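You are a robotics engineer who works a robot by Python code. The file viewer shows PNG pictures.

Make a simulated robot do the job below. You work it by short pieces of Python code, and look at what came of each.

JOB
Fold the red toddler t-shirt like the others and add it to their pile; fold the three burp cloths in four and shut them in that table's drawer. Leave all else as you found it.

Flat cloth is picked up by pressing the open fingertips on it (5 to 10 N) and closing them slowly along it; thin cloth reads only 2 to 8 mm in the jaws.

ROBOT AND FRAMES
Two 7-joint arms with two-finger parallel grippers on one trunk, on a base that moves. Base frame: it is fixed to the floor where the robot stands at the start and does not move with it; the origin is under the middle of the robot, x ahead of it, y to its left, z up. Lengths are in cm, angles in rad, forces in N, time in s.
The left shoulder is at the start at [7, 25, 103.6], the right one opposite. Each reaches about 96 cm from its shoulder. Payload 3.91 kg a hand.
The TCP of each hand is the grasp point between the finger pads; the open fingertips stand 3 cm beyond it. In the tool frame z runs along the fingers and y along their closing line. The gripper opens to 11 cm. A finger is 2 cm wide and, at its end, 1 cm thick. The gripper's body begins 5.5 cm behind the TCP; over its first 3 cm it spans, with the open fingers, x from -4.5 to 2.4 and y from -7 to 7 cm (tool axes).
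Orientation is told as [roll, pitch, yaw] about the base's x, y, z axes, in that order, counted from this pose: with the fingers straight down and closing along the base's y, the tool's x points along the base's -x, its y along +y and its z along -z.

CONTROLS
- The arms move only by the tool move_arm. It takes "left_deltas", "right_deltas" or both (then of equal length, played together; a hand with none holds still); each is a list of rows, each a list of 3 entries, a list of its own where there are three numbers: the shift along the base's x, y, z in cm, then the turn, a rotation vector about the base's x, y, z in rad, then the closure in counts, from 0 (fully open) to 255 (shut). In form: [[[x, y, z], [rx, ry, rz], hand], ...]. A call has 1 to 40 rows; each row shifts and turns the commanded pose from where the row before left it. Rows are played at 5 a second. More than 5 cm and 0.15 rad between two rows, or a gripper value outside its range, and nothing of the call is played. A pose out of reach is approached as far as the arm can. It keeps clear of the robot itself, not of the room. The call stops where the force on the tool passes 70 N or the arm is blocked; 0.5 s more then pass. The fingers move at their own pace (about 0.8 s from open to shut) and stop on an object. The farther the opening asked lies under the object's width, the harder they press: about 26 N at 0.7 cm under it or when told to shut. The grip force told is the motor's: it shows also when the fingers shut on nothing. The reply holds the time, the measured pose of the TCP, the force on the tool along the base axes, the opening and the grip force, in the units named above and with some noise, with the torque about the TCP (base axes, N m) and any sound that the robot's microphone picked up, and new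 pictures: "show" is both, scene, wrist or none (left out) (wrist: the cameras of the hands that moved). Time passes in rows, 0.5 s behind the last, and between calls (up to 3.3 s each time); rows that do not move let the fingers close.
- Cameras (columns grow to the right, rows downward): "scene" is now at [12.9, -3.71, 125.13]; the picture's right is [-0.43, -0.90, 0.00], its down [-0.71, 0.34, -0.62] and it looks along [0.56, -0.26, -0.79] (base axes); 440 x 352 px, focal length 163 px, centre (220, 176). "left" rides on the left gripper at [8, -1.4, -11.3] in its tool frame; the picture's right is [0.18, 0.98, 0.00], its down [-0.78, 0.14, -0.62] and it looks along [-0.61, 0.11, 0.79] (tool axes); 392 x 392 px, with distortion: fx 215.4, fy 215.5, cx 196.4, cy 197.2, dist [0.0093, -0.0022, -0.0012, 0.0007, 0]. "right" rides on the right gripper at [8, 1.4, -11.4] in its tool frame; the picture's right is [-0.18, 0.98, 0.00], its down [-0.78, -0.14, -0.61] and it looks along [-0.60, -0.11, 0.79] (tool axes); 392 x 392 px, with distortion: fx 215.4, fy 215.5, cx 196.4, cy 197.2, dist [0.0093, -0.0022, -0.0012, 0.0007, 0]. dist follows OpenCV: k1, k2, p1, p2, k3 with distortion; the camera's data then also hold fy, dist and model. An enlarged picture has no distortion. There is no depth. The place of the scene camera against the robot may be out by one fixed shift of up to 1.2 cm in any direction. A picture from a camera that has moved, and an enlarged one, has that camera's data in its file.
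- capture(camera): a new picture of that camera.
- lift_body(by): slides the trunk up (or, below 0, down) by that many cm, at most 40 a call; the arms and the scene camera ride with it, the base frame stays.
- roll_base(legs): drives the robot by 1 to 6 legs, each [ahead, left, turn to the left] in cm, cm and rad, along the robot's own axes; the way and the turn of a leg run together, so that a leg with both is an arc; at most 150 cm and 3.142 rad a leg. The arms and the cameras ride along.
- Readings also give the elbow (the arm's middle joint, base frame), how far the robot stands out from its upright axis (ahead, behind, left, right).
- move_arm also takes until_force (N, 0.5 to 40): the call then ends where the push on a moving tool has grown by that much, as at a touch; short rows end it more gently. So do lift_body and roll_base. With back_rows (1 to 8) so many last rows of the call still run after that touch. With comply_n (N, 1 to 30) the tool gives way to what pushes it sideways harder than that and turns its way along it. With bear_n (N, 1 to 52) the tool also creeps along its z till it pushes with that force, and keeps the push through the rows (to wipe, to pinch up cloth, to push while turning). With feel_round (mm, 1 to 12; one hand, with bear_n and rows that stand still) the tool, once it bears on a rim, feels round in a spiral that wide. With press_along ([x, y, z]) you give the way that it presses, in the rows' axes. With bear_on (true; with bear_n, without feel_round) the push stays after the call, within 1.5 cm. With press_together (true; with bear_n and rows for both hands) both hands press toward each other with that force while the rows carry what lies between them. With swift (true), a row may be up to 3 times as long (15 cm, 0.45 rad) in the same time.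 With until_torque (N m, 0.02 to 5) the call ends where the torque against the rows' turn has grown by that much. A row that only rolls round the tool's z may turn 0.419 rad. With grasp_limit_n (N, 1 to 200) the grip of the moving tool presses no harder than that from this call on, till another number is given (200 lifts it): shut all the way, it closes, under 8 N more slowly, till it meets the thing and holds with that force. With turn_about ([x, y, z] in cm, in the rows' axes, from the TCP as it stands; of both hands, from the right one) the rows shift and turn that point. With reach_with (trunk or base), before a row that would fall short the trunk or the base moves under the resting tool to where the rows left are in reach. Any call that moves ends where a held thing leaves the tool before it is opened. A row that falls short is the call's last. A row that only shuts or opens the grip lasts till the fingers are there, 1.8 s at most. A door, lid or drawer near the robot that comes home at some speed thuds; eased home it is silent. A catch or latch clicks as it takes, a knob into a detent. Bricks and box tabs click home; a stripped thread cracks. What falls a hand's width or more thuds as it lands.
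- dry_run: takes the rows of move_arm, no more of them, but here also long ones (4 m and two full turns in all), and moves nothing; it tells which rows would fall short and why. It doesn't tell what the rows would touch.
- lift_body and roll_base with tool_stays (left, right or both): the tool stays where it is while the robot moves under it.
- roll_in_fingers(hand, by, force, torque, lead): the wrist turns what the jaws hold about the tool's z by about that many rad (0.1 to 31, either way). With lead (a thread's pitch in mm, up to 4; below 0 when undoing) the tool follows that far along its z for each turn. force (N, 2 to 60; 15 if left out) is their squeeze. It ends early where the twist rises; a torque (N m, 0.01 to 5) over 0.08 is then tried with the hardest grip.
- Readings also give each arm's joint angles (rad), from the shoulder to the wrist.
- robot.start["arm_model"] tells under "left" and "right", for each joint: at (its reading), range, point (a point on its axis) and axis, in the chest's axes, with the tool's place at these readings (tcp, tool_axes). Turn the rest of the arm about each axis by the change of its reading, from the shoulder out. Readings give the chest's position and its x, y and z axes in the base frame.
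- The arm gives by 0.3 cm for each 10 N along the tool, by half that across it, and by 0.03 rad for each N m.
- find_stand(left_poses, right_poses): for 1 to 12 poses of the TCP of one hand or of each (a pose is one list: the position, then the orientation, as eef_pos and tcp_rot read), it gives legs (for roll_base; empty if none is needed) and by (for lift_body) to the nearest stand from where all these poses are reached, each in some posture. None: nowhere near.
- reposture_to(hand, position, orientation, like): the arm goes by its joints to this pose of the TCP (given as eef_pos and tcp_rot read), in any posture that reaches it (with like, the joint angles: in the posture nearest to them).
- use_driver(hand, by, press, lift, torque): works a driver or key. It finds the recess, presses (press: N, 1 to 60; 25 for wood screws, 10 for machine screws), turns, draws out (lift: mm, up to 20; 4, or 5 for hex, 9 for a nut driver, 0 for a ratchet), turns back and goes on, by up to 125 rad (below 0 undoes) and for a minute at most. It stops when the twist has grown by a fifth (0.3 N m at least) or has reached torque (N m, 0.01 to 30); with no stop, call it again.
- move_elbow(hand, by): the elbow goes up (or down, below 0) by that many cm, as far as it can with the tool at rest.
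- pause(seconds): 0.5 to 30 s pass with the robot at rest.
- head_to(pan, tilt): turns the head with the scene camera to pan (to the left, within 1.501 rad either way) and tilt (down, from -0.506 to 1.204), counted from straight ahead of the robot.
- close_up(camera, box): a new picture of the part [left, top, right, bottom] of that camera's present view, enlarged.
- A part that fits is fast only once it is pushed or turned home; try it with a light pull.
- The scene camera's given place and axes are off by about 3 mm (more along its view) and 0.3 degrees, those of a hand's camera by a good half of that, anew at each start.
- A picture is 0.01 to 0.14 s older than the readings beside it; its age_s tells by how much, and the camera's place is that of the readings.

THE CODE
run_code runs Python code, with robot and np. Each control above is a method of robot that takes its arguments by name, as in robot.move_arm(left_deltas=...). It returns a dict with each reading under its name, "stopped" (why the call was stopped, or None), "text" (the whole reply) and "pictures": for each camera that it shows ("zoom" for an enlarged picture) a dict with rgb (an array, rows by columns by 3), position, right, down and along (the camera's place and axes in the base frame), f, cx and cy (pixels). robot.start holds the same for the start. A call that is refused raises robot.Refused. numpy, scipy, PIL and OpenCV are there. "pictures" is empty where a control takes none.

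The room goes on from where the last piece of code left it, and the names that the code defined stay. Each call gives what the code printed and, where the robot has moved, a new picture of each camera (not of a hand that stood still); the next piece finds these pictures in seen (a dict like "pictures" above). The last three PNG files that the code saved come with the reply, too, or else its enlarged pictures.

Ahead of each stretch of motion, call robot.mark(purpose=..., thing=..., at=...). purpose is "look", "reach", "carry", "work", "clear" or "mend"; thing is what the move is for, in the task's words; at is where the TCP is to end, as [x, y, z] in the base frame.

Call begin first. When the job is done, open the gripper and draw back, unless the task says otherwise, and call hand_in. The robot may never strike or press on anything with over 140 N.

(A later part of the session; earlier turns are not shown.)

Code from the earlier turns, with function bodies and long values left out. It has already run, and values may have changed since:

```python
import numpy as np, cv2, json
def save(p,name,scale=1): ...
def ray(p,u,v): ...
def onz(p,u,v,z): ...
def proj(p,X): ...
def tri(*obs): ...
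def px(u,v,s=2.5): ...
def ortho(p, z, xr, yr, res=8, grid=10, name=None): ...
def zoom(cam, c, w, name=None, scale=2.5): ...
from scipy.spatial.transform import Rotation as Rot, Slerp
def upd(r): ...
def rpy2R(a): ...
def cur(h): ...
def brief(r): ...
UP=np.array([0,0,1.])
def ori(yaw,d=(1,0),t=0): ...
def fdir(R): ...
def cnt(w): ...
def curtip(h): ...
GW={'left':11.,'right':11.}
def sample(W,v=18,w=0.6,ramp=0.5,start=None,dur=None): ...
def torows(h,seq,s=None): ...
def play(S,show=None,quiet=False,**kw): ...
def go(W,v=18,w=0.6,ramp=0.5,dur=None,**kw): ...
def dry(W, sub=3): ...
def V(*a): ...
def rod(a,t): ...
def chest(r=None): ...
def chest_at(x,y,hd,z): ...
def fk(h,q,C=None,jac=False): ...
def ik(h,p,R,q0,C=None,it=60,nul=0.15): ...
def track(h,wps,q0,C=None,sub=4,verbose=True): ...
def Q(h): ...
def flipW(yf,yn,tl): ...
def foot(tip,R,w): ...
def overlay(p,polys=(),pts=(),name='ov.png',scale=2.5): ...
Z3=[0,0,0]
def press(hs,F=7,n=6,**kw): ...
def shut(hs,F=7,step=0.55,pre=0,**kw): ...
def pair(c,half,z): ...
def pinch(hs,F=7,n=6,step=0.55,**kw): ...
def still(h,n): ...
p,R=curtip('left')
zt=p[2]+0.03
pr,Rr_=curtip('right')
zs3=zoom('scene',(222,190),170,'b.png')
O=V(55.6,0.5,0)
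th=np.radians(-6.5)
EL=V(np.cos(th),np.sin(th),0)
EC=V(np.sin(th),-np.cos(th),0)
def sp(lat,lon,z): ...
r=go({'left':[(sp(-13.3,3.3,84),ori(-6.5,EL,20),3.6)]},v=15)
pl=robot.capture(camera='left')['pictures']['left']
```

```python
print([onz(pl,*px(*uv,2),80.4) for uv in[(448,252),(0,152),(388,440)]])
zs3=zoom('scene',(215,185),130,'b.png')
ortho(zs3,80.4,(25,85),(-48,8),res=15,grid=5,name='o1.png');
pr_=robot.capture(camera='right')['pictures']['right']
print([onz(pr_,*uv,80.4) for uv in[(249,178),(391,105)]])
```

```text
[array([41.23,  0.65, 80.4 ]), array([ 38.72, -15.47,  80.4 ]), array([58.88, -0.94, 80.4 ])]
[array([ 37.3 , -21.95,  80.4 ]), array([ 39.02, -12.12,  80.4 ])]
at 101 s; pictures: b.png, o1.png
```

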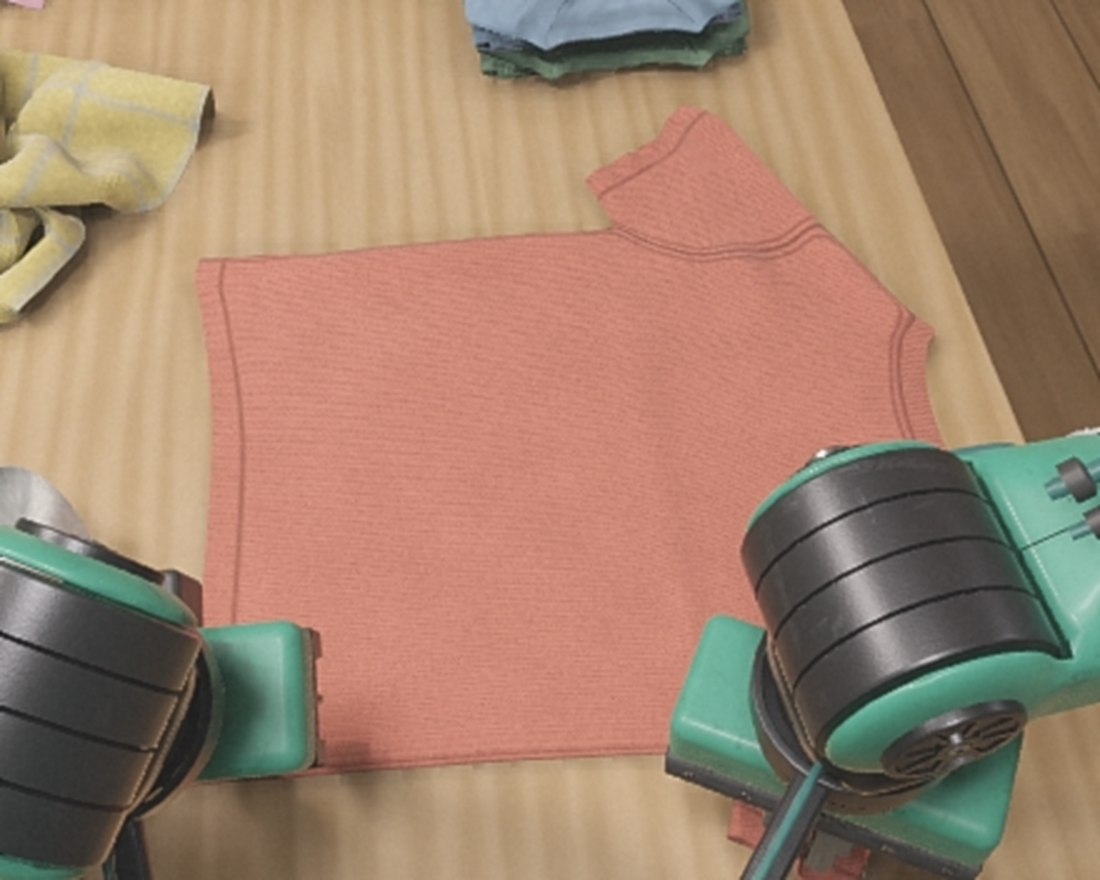

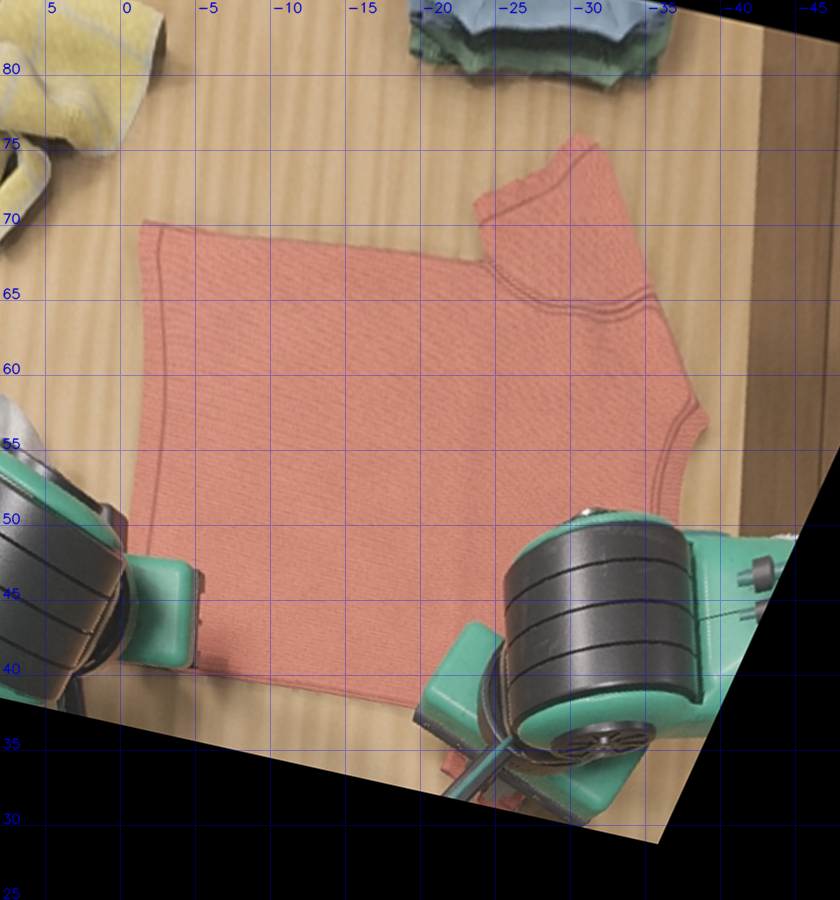

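```python
O=V(55.6,-0.6,0); th=np.radians(-7); EL=V(np.cos(th),np.sin(th),0); EC=V(np.sin(th),-np.cos(th),0)
g=V(42.6,-2.75,0)
r=go({'left':[(g+81.4*UP,ori(-9,EL,18),3.6)]},v=8,quiet=True)
r=pinch(['left'],step=0.9,press_along=[0,0,-1])
zoom('left',(196,170),130,'a.png',2);
```

```text
press [('left', 83.51, [0.3, 0.4, 7.8])] None
t 105.9 stopped None base [4.82, -9.91, -0.123] chest z 117.78
  left [41.57, -2.56, 83.51] [0.005, -0.318, -0.157] F [0.1, 1.2, 9.3] w 0.37 gf 20.8 q [ 1.41  0.58 -2.03  2.43 -2.39  1.46 -1.18] elb [50.91, 30.6, 111.31]
  right [33.29, -24.07, 83.83] [-0.002, -0.004, -0.588] F [0.0, 0.5, 0.3] w 0.53 gf 2.8 q [ 0.96  0.64 -1.54  2.44  0.99 -1.72  2.21] elb [33.3, -60.78, 98.8]
   ["left joints allow a turn about the tool's z of: [2.269, -5.061]"]
at 106 s; pictures: scene, left, a.png
```

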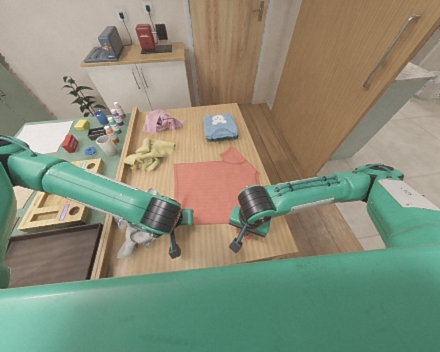

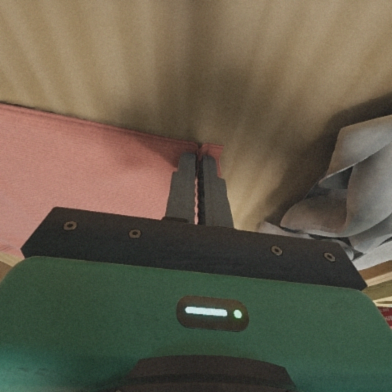

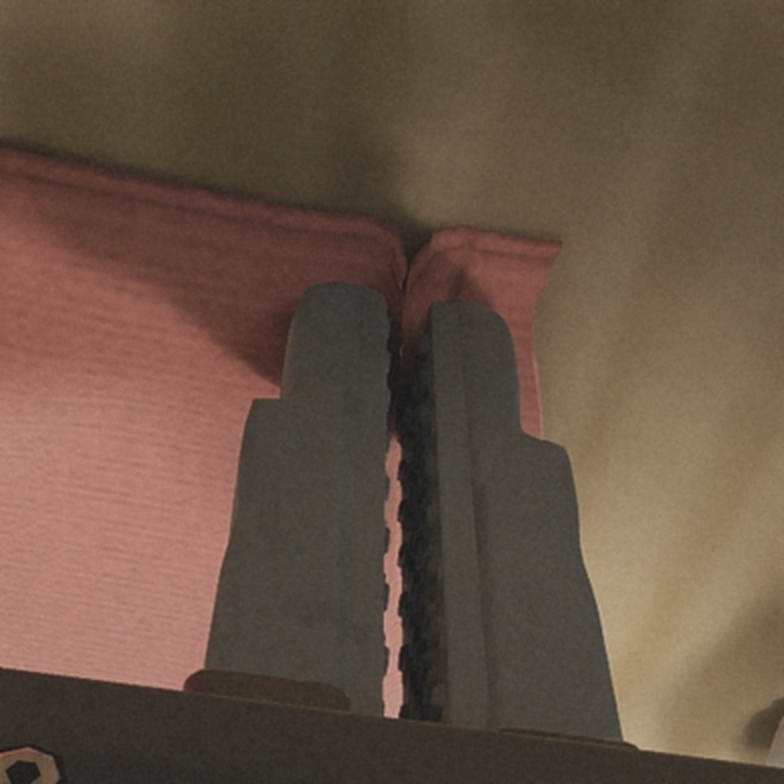

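```python
def arc(l0,l1,z0,z1,H,n=6):
    o=[]
    for k in range(1,n+1):
        a=np.pi*k/n; s=(1-np.cos(a))/2
        o.append((l0+(l1-l0)*s,z0+(z1-z0)*s+H*np.sin(a),k/n))
    return o
def ori2(yaw,t): return Rot.from_euler('z',np.radians(yaw))*Rot.from_euler('y',np.radians(-t))   # t>0: fingers lean away from the camera side
W={'left':[],'right':[]}
for l,zz,s in arc(-12.75,-5.7,80.8,82.4,3.0): W['left'].append((sp(l,3.4,zz),ori2(-8,18-63*s),0))
for l,zz,s in arc(-19.3,0.4,80.9,82.4,8.5): W['right'].append((sp(l,26.3,zz),ori2(-34+54*s,-38*s),0))
dry(W,sub=2)
robot.mark(purpose='work',thing='fold the near side of the red t-shirt in',at=(W['right'][-1][0]+3*UP).tolist())
r=go(W,v=11)
zs3=zoom('scene',(215,185),130,'b.png')
```

```text
every row is in reach
t 109.6 stopped None base [4.82, -9.91, -0.123] chest z 117.8
  left [51.7, -3.55, 84.33] [0.002, 0.793, -0.14] F [0.3, -0.4, 1.1] w 0.37 gf 20.1 q [ 1.37  0.49 -1.81  1.58 -1.06  1.64 -2.12] elb [52.0, 27.21, 110.32]
  right [54.55, -26.11, 84.79] [0.005, 0.667, 0.352] F [-1.3, 1.0, -0.5] w 0.39 gf 26.1 q [ 1.42  0.33 -1.83  1.44  1.87 -1.78  0.65] elb [45.19, -51.08, 111.69]
   ["left joints allow a turn about the tool's z of: [0.873, -5.411]", "right joints allow a turn about the tool's z of: [2.443, -3.665]"]
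at 110 s; pictures: scene, right, left, b.png
```

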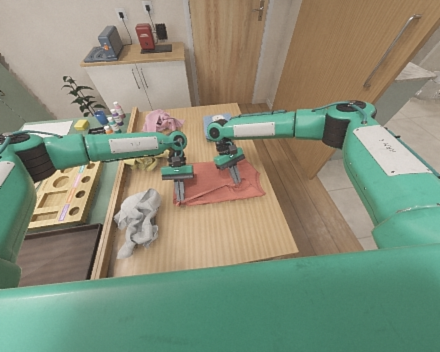

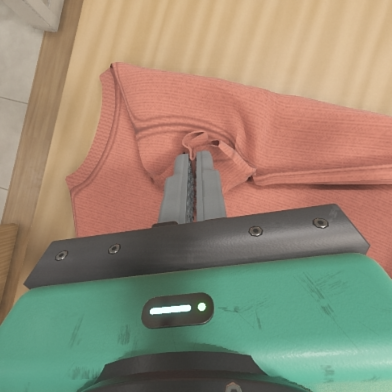

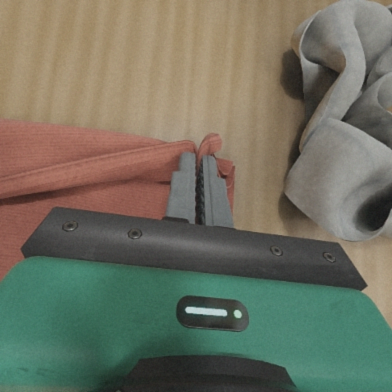

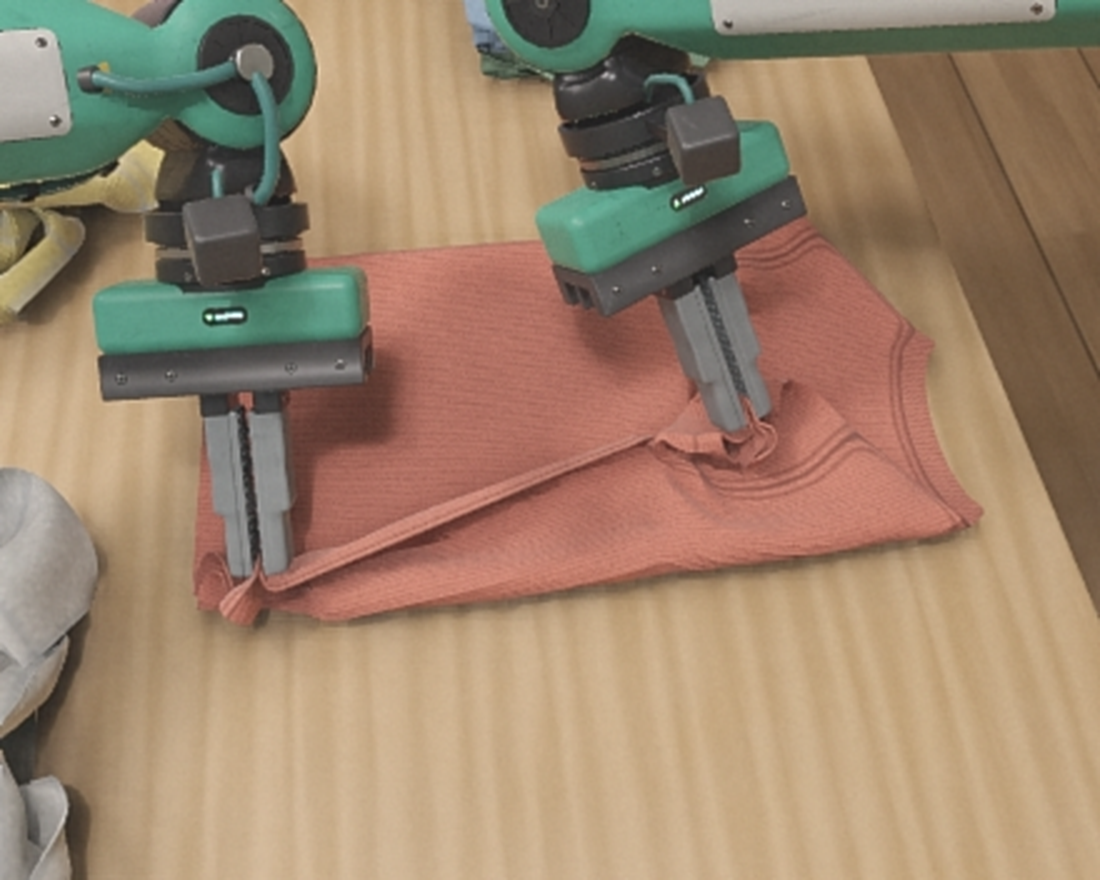

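```python
def lat_lon(X): d=X-O; return np.round([d@EL,d@EC],1)
for n,uv in dict(hemfold=(200,608),f1=(330,620),f2=(680,570),f3=(975,525),colN=(984,514),colF=(935,345),pit=(650,440),farside=(500,243)).items():
    X=onz(zs3,*px(*uv),80.8); print(n,X,lat_lon(X+V(0,.5,0)))
ortho(zs3,80.8,(35,80),(-46,8),res=17,grid=5,name='o1.png');
zoom('left',(196,160),150,'a.png',2);zoom('right',(180,140),230,'b.png',2);
```

```text
hemfold [49.   -0.45 80.8 ] [-6.6  0.2]
f1 [47.1  -6.21 80.8 ] [-7.8  6.1]
f2 [ 46.08 -22.47  80.8 ] [-6.8 22.4]
f3 [ 45.33 -36.83  80.8 ] [-5.8 36.7]
colN [ 45.8  -37.48  80.8 ] [-5.3 37.3]
colF [ 55.81 -38.77  80.8 ] [ 4.8 37.4]
pit [ 53.35 -22.83  80.8 ] [ 0.4 21.8]
farside [ 67.6  -17.84  80.8 ] [14.  15.1]
at 110 s; pictures: o1.png, a.png, b.png
```

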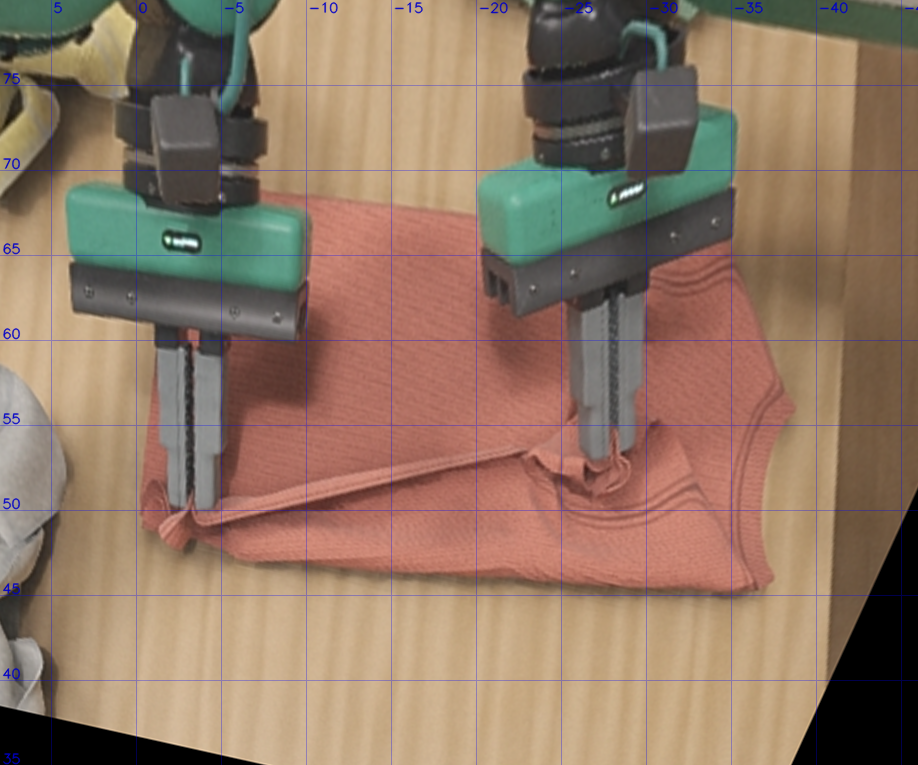

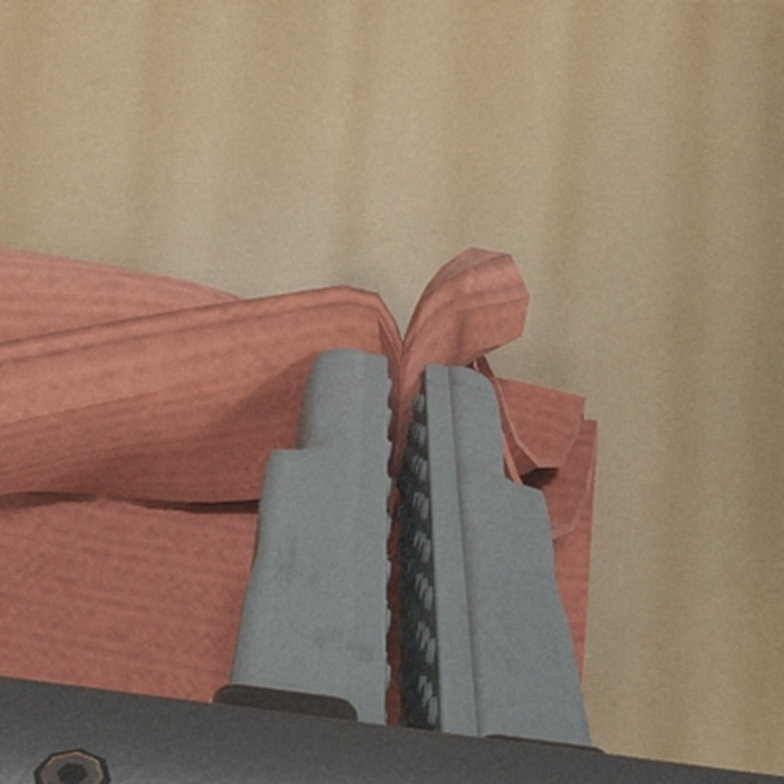

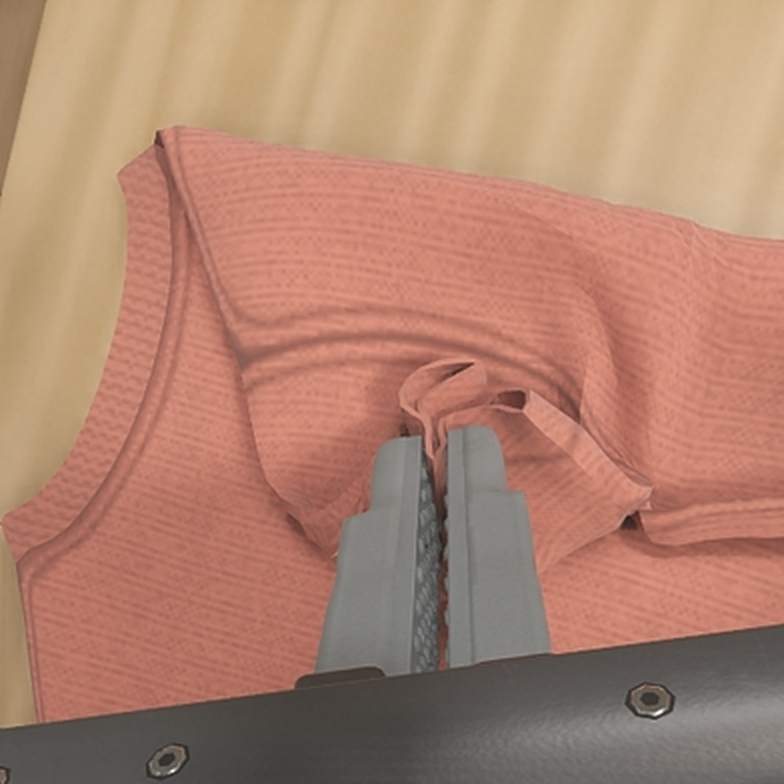

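```python
W={'left':[(sp(-6.3,3.0,83.6),ori2(-8,-52),0),(sp(-6.4,3.0,83.2),ori2(-8,-58),0)],
   'right':[(sp(-3.0,26.3,87.5),ori2(14,-48),0),(sp(-3.2,26.3,85.5),ori2(14,-55),0)]}
dry(W)
r=go(W,v=8)
zs3=zoom('scene',(215,185),130,'b.png')
```

```text
every row is in reach
t 111.7 stopped None base [4.82, -9.91, -0.123] chest z 117.81
  left [51.37, -3.2, 84.71] [0.006, 1.014, -0.136] F [-0.2, -0.4, 0.1] w 0.37 gf 19.9 q [ 1.33  0.45 -1.81  1.46 -0.92  1.78 -2.17] elb [52.08, 25.71, 108.6]
  right [51.58, -25.72, 87.21] [-0.009, 0.959, 0.234] F [-1.4, 0.9, -1.1] w 0.39 gf 25.8 q [ 1.52  0.26 -2.02  1.38  2.22 -1.85  0.7 ] elb [46.5, -48.7, 114.88]
   ["left joints allow a turn about the tool's z of: [0.873, -5.585]", "right joints allow a turn about the tool's z of: [2.618, -3.665]"]
at 112 s; pictures: scene, right, left, b.png
```

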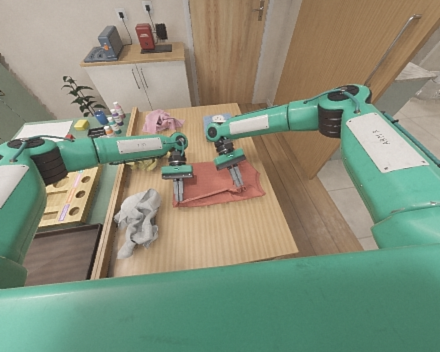

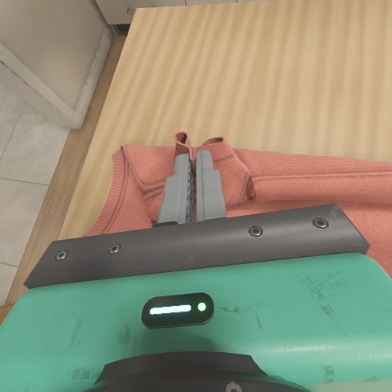

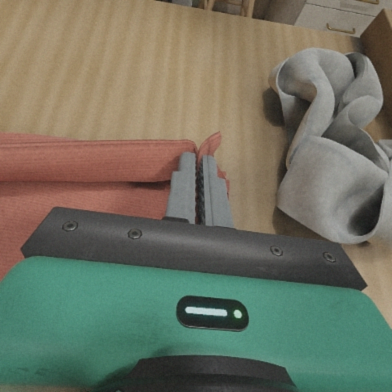

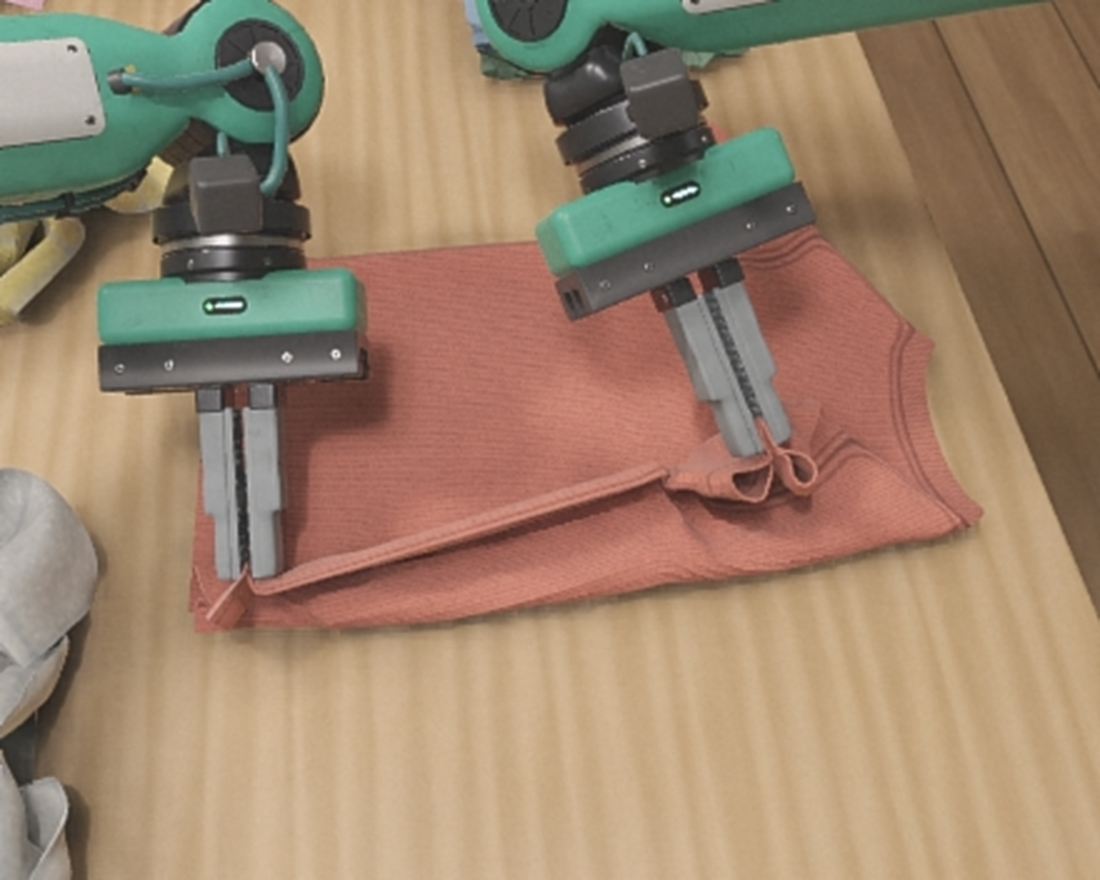

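```python
robot.mark(purpose='mend',thing='set the side fold 8 cm from the middle',at=sp(-7,26.3,91).tolist())
W={'right':[(sp(-6,26.3,90),ori2(8,-50),0),(sp(-10,26.3,89.5),ori2(2,-45),0)]}
r=go(W,v=8)
zs3=zoom('scene',(215,185),130,'b.png')
```

```text
t 113.8 stopped None base [4.82, -9.91, -0.123] chest z 117.55
  left [51.36, -3.23, 84.72] [0.006, 1.013, -0.136] F [-0.3, -0.6, 0.4] w 0.37 gf 20.1 q [ 1.33  0.46 -1.81  1.46 -0.92  1.78 -2.16] elb [52.1, 25.79, 108.42]
  right [44.62, -25.43, 91.59] [0.0, 0.789, 0.04] F [-1.5, 1.3, -1.7] w 0.39 gf 26.6 q [ 1.63  0.47 -1.97  1.79  2.24 -1.58  1.02] elb [43.08, -56.11, 118.91]
   ["right joints allow a turn about the tool's z of: [2.443, -4.189]"]
at 114 s; pictures: scene, right, b.png
```

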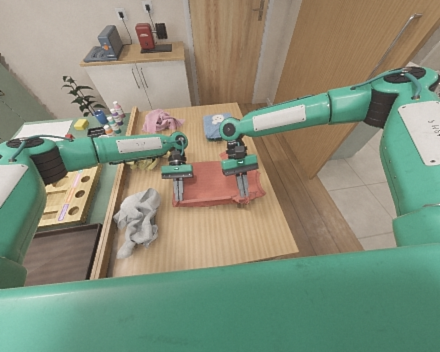

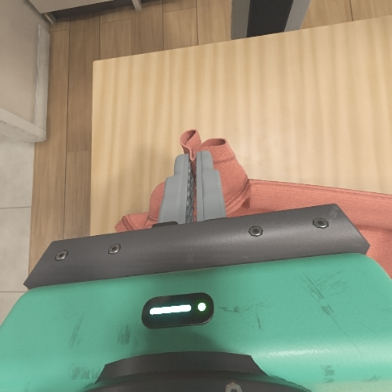

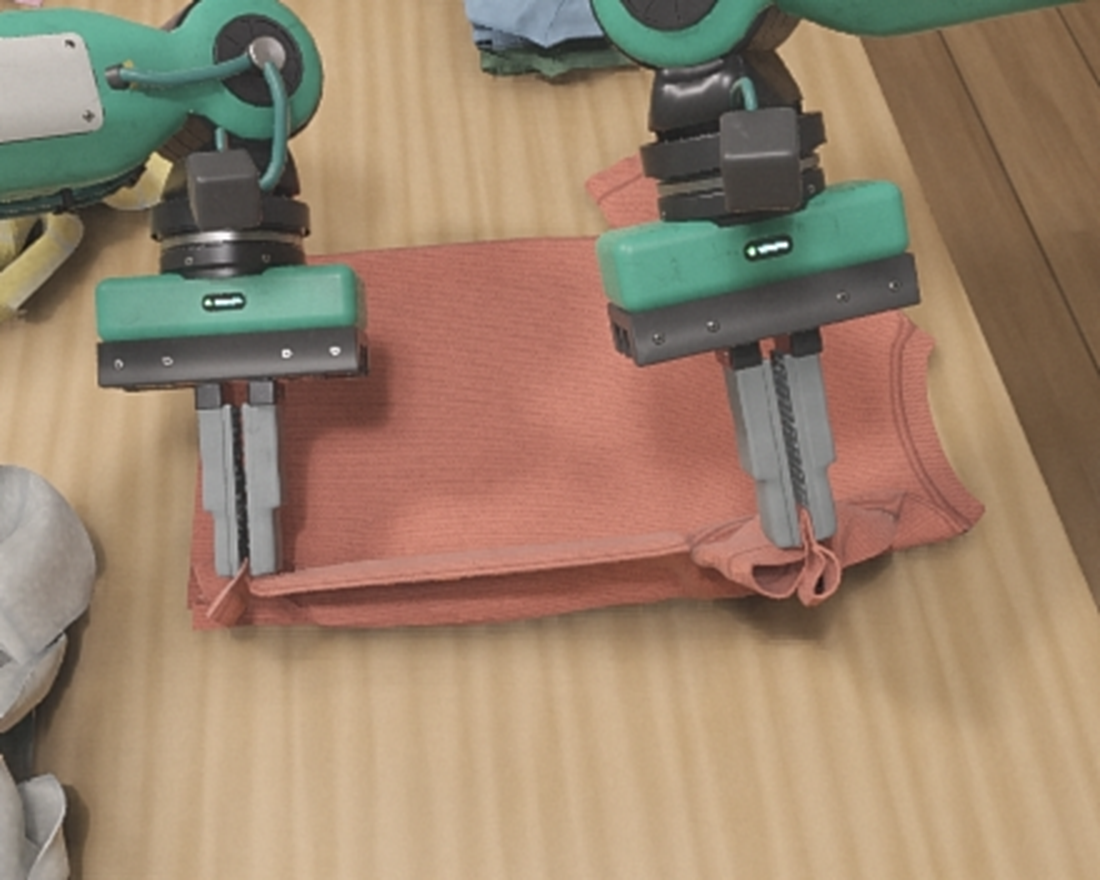

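```python
W={'right':[(sp(-14,25.8,88.5),ori2(-10,-30),0),(sp(-17,25.6,86),ori2(-20,-15),0)]}
r=go(W,v=9)
zs3=zoom('scene',(215,185),130,'b.png')
```

```text
t 116.0 stopped None base [4.82, -9.91, -0.123] chest z 117.81
  left [51.36, -3.27, 84.7] [0.004, 1.014, -0.136] F [-0.3, -1.3, 0.2] w 0.37 gf 20.0 q [ 1.33  0.45 -1.81  1.46 -0.92  1.78 -2.17] elb [52.09, 25.71, 108.5]
  right [36.38, -24.22, 88.88] [0.007, 0.257, -0.349] F [0.3, 1.1, -0.4] w 0.39 gf 25.6 q [ 1.76  0.57 -2.12  2.32  1.64 -1.04  1.86] elb [40.39, -59.41, 123.41]
   ["right joints allow a turn about the tool's z of: [1.222, -4.712]"]
at 116 s; pictures: scene, right, b.png
```

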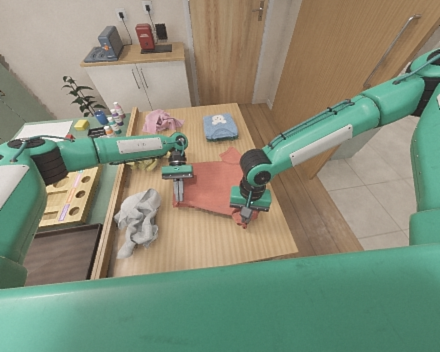

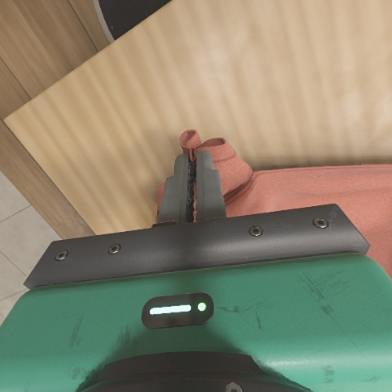

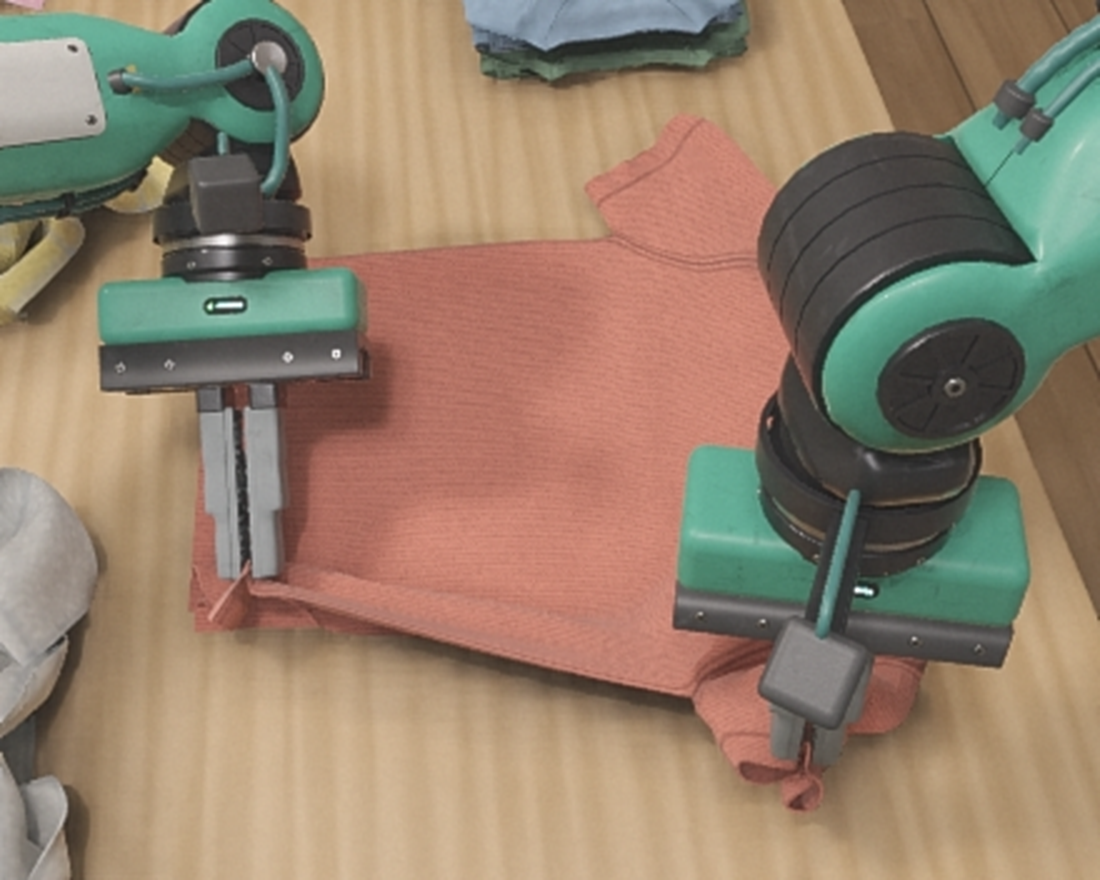

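```python
W={'right':[(sp(-12,26.5,86.8),ori2(-12,-32),0),(sp(-7.5,26.8,86),ori2(-3,-48),0),(sp(-4.5,26.8,84.5),ori2(2,-55),0)]}
r=go(W,v=9)
zs3=zoom('scene',(215,185),130,'b.png')
```

```text
t 118.4 stopped None base [4.82, -9.91, -0.123] chest z 117.75
  left [51.37, -3.24, 84.71] [0.005, 1.013, -0.136] F [-0.1, -0.4, 0.2] w 0.37 gf 20.3 q [ 1.33  0.46 -1.81  1.46 -0.92  1.78 -2.17] elb [52.12, 25.69, 108.59]
  right [50.28, -26.55, 86.25] [0.0, 0.96, 0.038] F [-1.7, 0.9, -1.8] w 0.39 gf 26.3 q [ 1.5   0.35 -2.02  1.43  2.3  -1.74  0.81] elb [45.11, -51.99, 114.29]
   ["right joints allow a turn about the tool's z of: [2.443, -3.84]"]
at 118 s; pictures: scene, right, b.png
```

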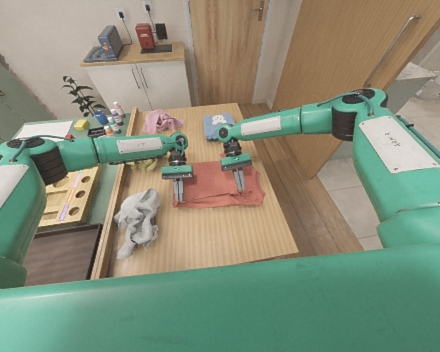

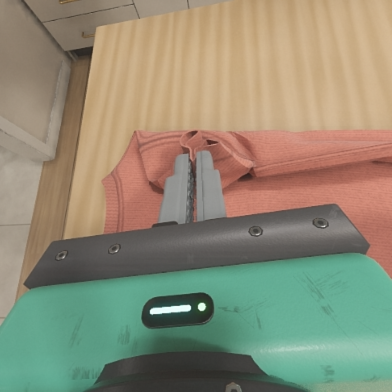

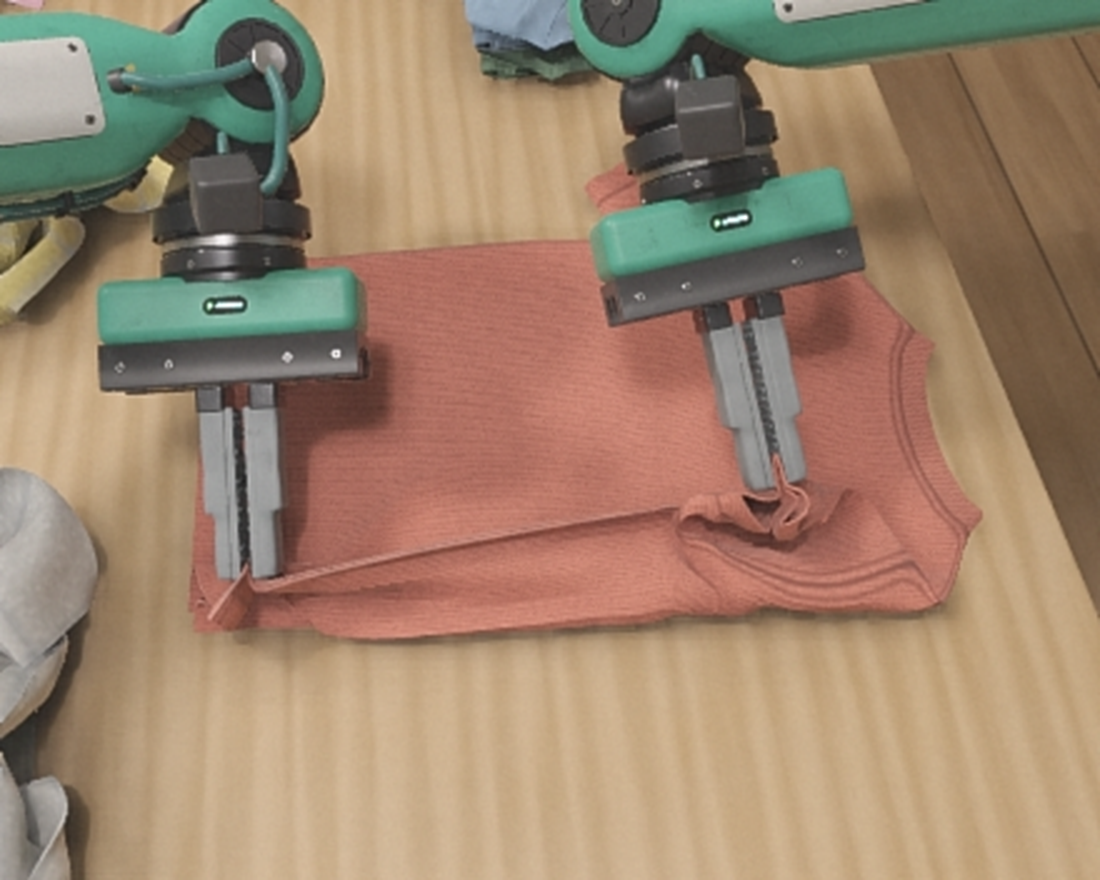

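```python
for n,uv in dict(hemfold=(196,631),f1=(380,641),f2=(660,620),f3=(935,610),colN=(984,517),colF=(933,345)).items():
    X=onz(zs3,*px(*uv),80.8); print(n,X,lat_lon(X+V(0,.5,0)))
```

```text
hemfold [47.89 -0.23 80.8 ] [-7.8  0.1]
f1 [45.59 -8.33 80.8 ] [-9.1  8.4]
f2 [ 43.83 -20.94  80.8 ] [-9.3 21.1]
f3 [ 41.57 -33.39  80.8 ] [-10.   33.8]
colN [ 45.65 -37.41  80.8 ] [-5.5 37.3]
colF [ 55.82 -38.67  80.8 ] [ 4.8 37.3]
at 118 s; pictures: none, as the robot has not moved
```

```python
robot.mark(purpose='work',thing='fold the near side of the red t-shirt in',at=sp(0,26.6,86).tolist())
W={'left':[(sp(-5.3,3.0,83.0),ori2(-8,-58),0),(sp(-4.8,3.0,83.2),ori2(-8,-58),4.5),(sp(0,3.2,87),ori2(-8,-45),4.5)],
   'right':[(sp(-1.9,26.6,84.8),ori2(7,-56),0),(sp(-0.9,26.6,85.2),ori2(7,-56),5),(sp(3,26.6,89),ori2(7,-40),5)]}
r=go(W,v=8)
zs3=zoom('scene',(215,185),130,'b.png')
```

```text
t 121.1 stopped None base [4.82, -9.91, -0.123] chest z 117.76
  left [57.3, -3.99, 89.11] [-0.009, 0.786, -0.147] F [0.0, -0.2, 0.3] w 4.51 gf 0.2 q [ 1.45  0.45 -1.78  1.44 -1.01  1.75 -2.19] elb [52.99, 25.5, 112.9]
  right [57.3, -27.11, 91.33] [-0.002, 0.702, 0.121] F [-1.7, 0.7, -0.9] w 5.01 gf 0.0 q [ 1.62  0.34 -1.97  1.38  2.17 -1.73  0.72] elb [45.6, -51.3, 118.98]
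   ["left joints allow a turn about the tool's z of: [0.873, -5.585]", "right joints allow a turn about the tool's z of: [2.618, -3.84]"]
at 121 s; pictures: scene, right, left, b.png
```

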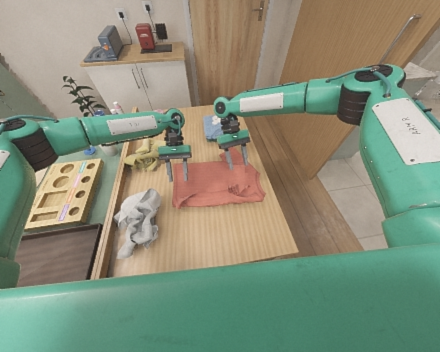

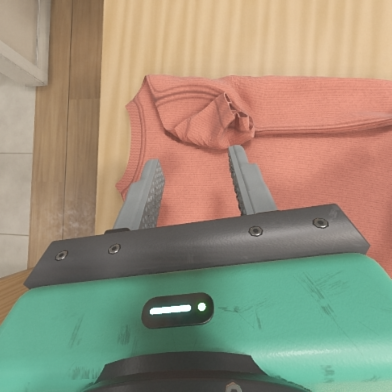

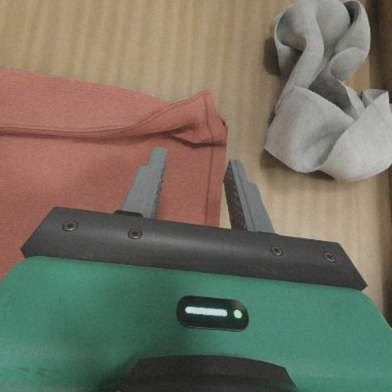

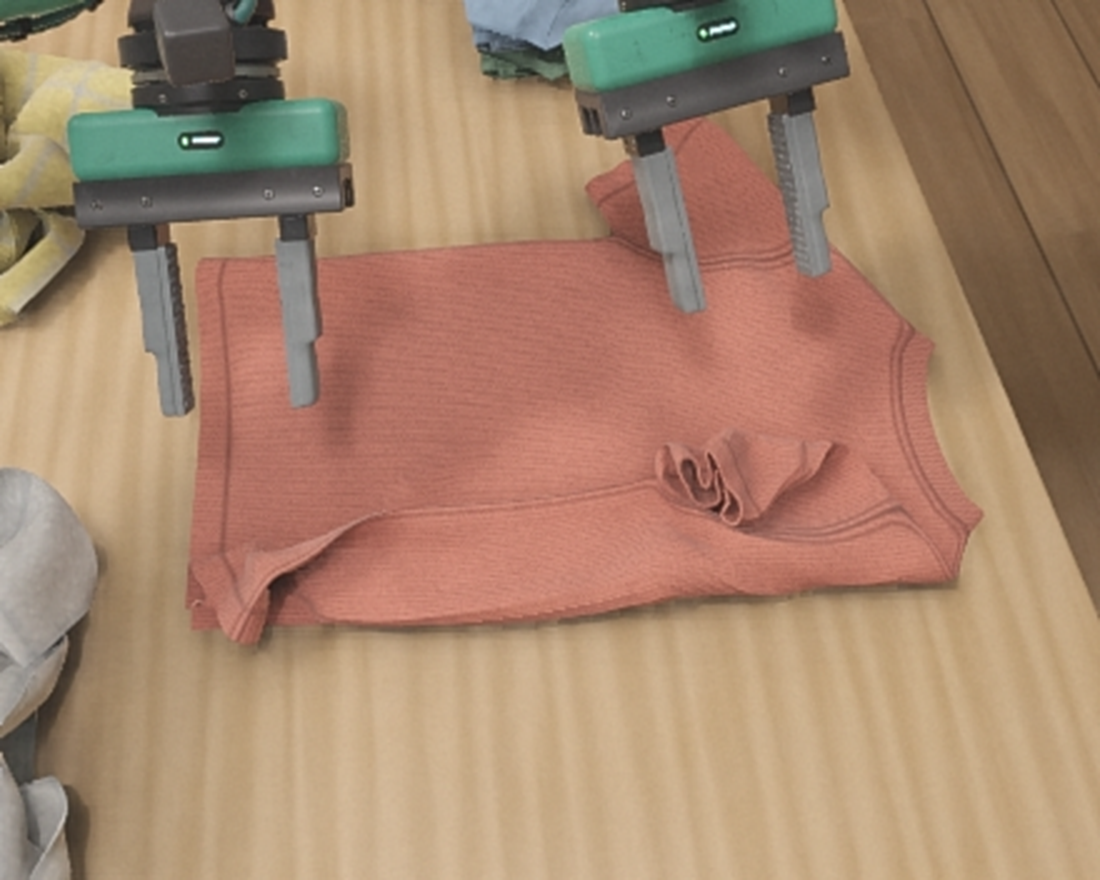

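```python
za=zoom('left',(185,120),130,'a.png',2);zb=zoom('right',(205,115),130,'b.png',2)
ortho(zs3,81,(35,80),(-46,8),res=17,grid=5,name='o1.png');
```

```text
at 121 s; pictures: a.png, b.png, o1.png
```

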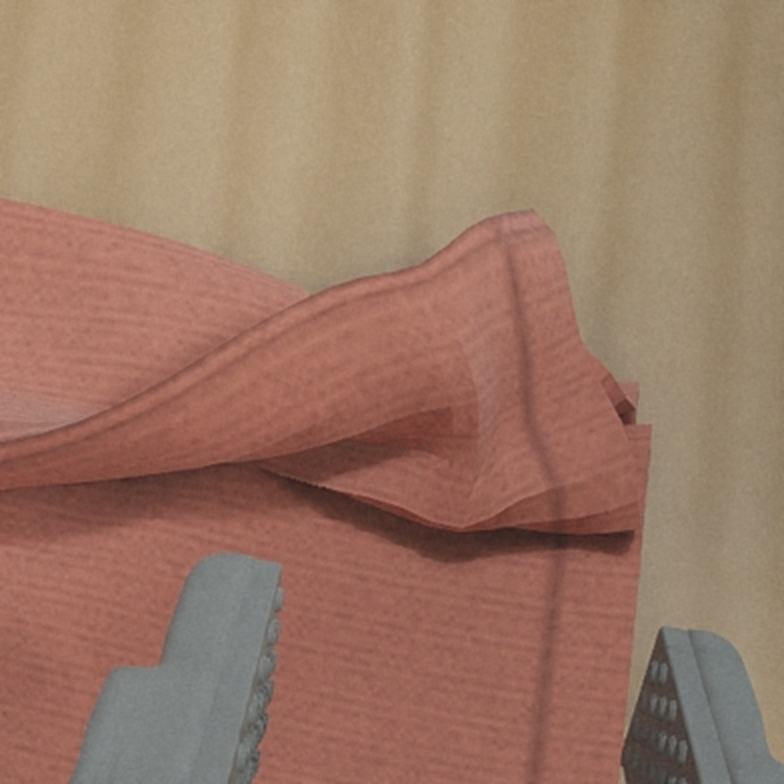

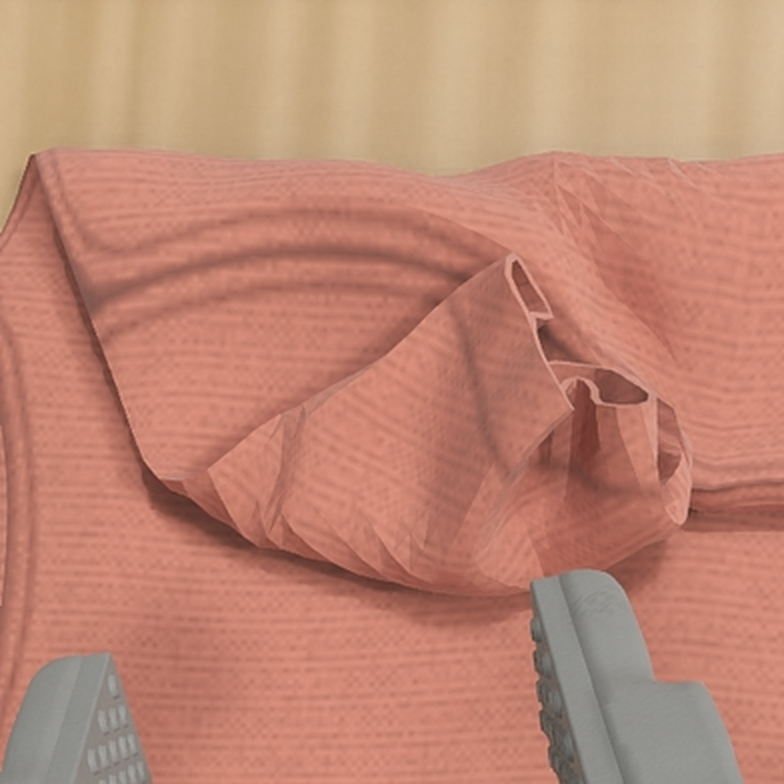

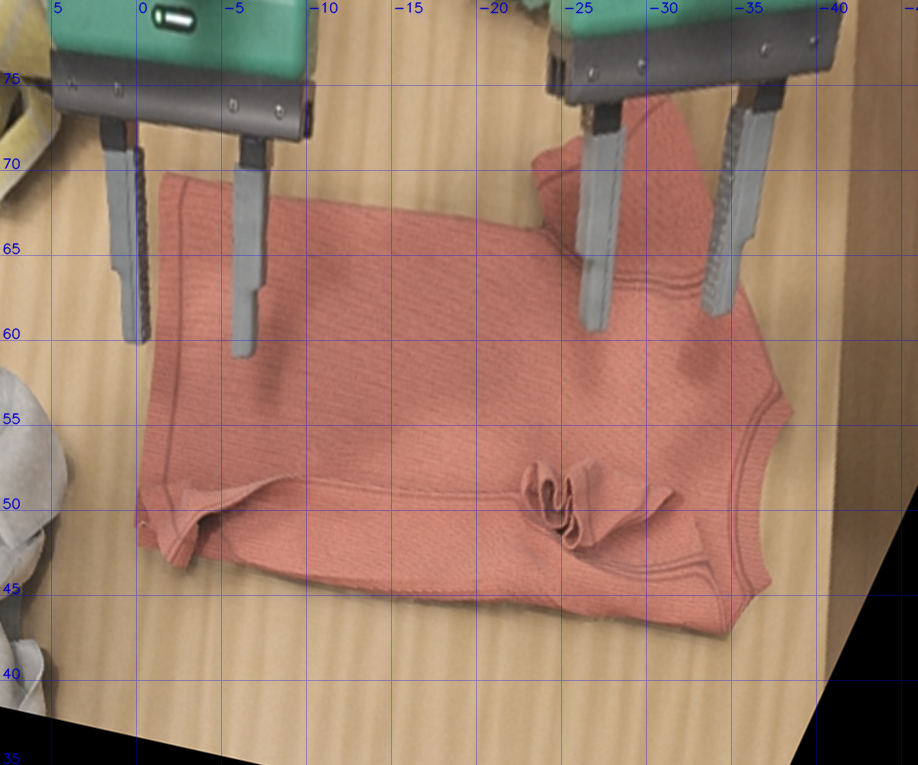

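```python
print(tri((zs3,*px(733,526)),(zb,*px(512,256,2))),tri((zs3,*px(838,442)),(zb,*px(150,475,2))),tri((zs3,*px(662,450)),(zb,*px(688,470,2))))
print(tri((zs3,*px(243,644)),(za,*px(532,212,2))),tri((zs3,*px(192,565)),(za,*px(636,528,2))))
```

```text
(array([ 46.79, -24.98,  82.8 ]), [0.08, 0.08]) (array([ 50.2 , -31.36,  82.59]), [0.05, 0.05]) (array([ 50.97, -22.44,  83.81]), [0.26, 0.26])
(array([46.09, -2.14, 82.29]), [0.36, 0.36]) (array([51.15, -0.05, 81.14]), [0.23, 0.23])
at 121 s; pictures: none, as the robot has not moved
```

```python
robot.mark(purpose='mend',thing='stroke the cuff and hem corner flat',at=[60,-29,84.3])
W={'left':[(V(48,-2.6,87),ori2(-8,-15),1.0),(V(44,-2.4,84),ori2(-8,-5),0.6),(V(44.6,-2.4,81.8),ori2(-8,-5),0.6)],
   'right':[(V(48,-26,88),ori2(-7,-15),2),(V(43.8,-24.6,84.5),ori2(-10,-5),2),(V(44.4,-24.7,81.9),ori2(-10,-5),2)]}
r=go(W,v=14,quiet=True)
W={'left':[(V(48,-2.3,81.7),None,0.6),(V(52,-2.3,81.3),None,0.6),(V(55.5,-2.4,81.2),None,0.6),(V(57.5,-2.6,84),None,2)],
   'right':[(V(49.5,-26,81.8),None,2),(V(55,-27.7,81.4),None,2),(V(60.5,-29.2,81.3),None,2),(V(63,-29.5,85),None,3)]}
r=go(W,v=6)
zs3=zoom('scene',(215,185),130,'b.png')
```

```text
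t 128.5 stopped None base [4.82, -9.91, -0.123] chest z 117.77
  left [57.8, -2.68, 86.94] [0.005, 0.084, -0.14] F [-0.2, 0.3, 0.4] w 2.0 gf 0.1 q [ 1.55  0.62 -1.85  1.88 -1.61  1.33 -1.9 ] elb [50.9, 31.69, 116.4]
  right [63.27, -29.58, 87.95] [-0.005, 0.089, -0.176] F [-0.3, 0.3, -0.2] w 3.1 gf 0.1 q [ 1.7   0.47 -2.04  1.59  1.77 -1.2   1.09] elb [42.92, -56.11, 121.7]
   ["left joints allow a turn about the tool's z of: [1.047, -4.887]", "right joints allow a turn about the tool's z of: [2.094, -4.014]"]
at 129 s; pictures: scene, right, left, b.png
```

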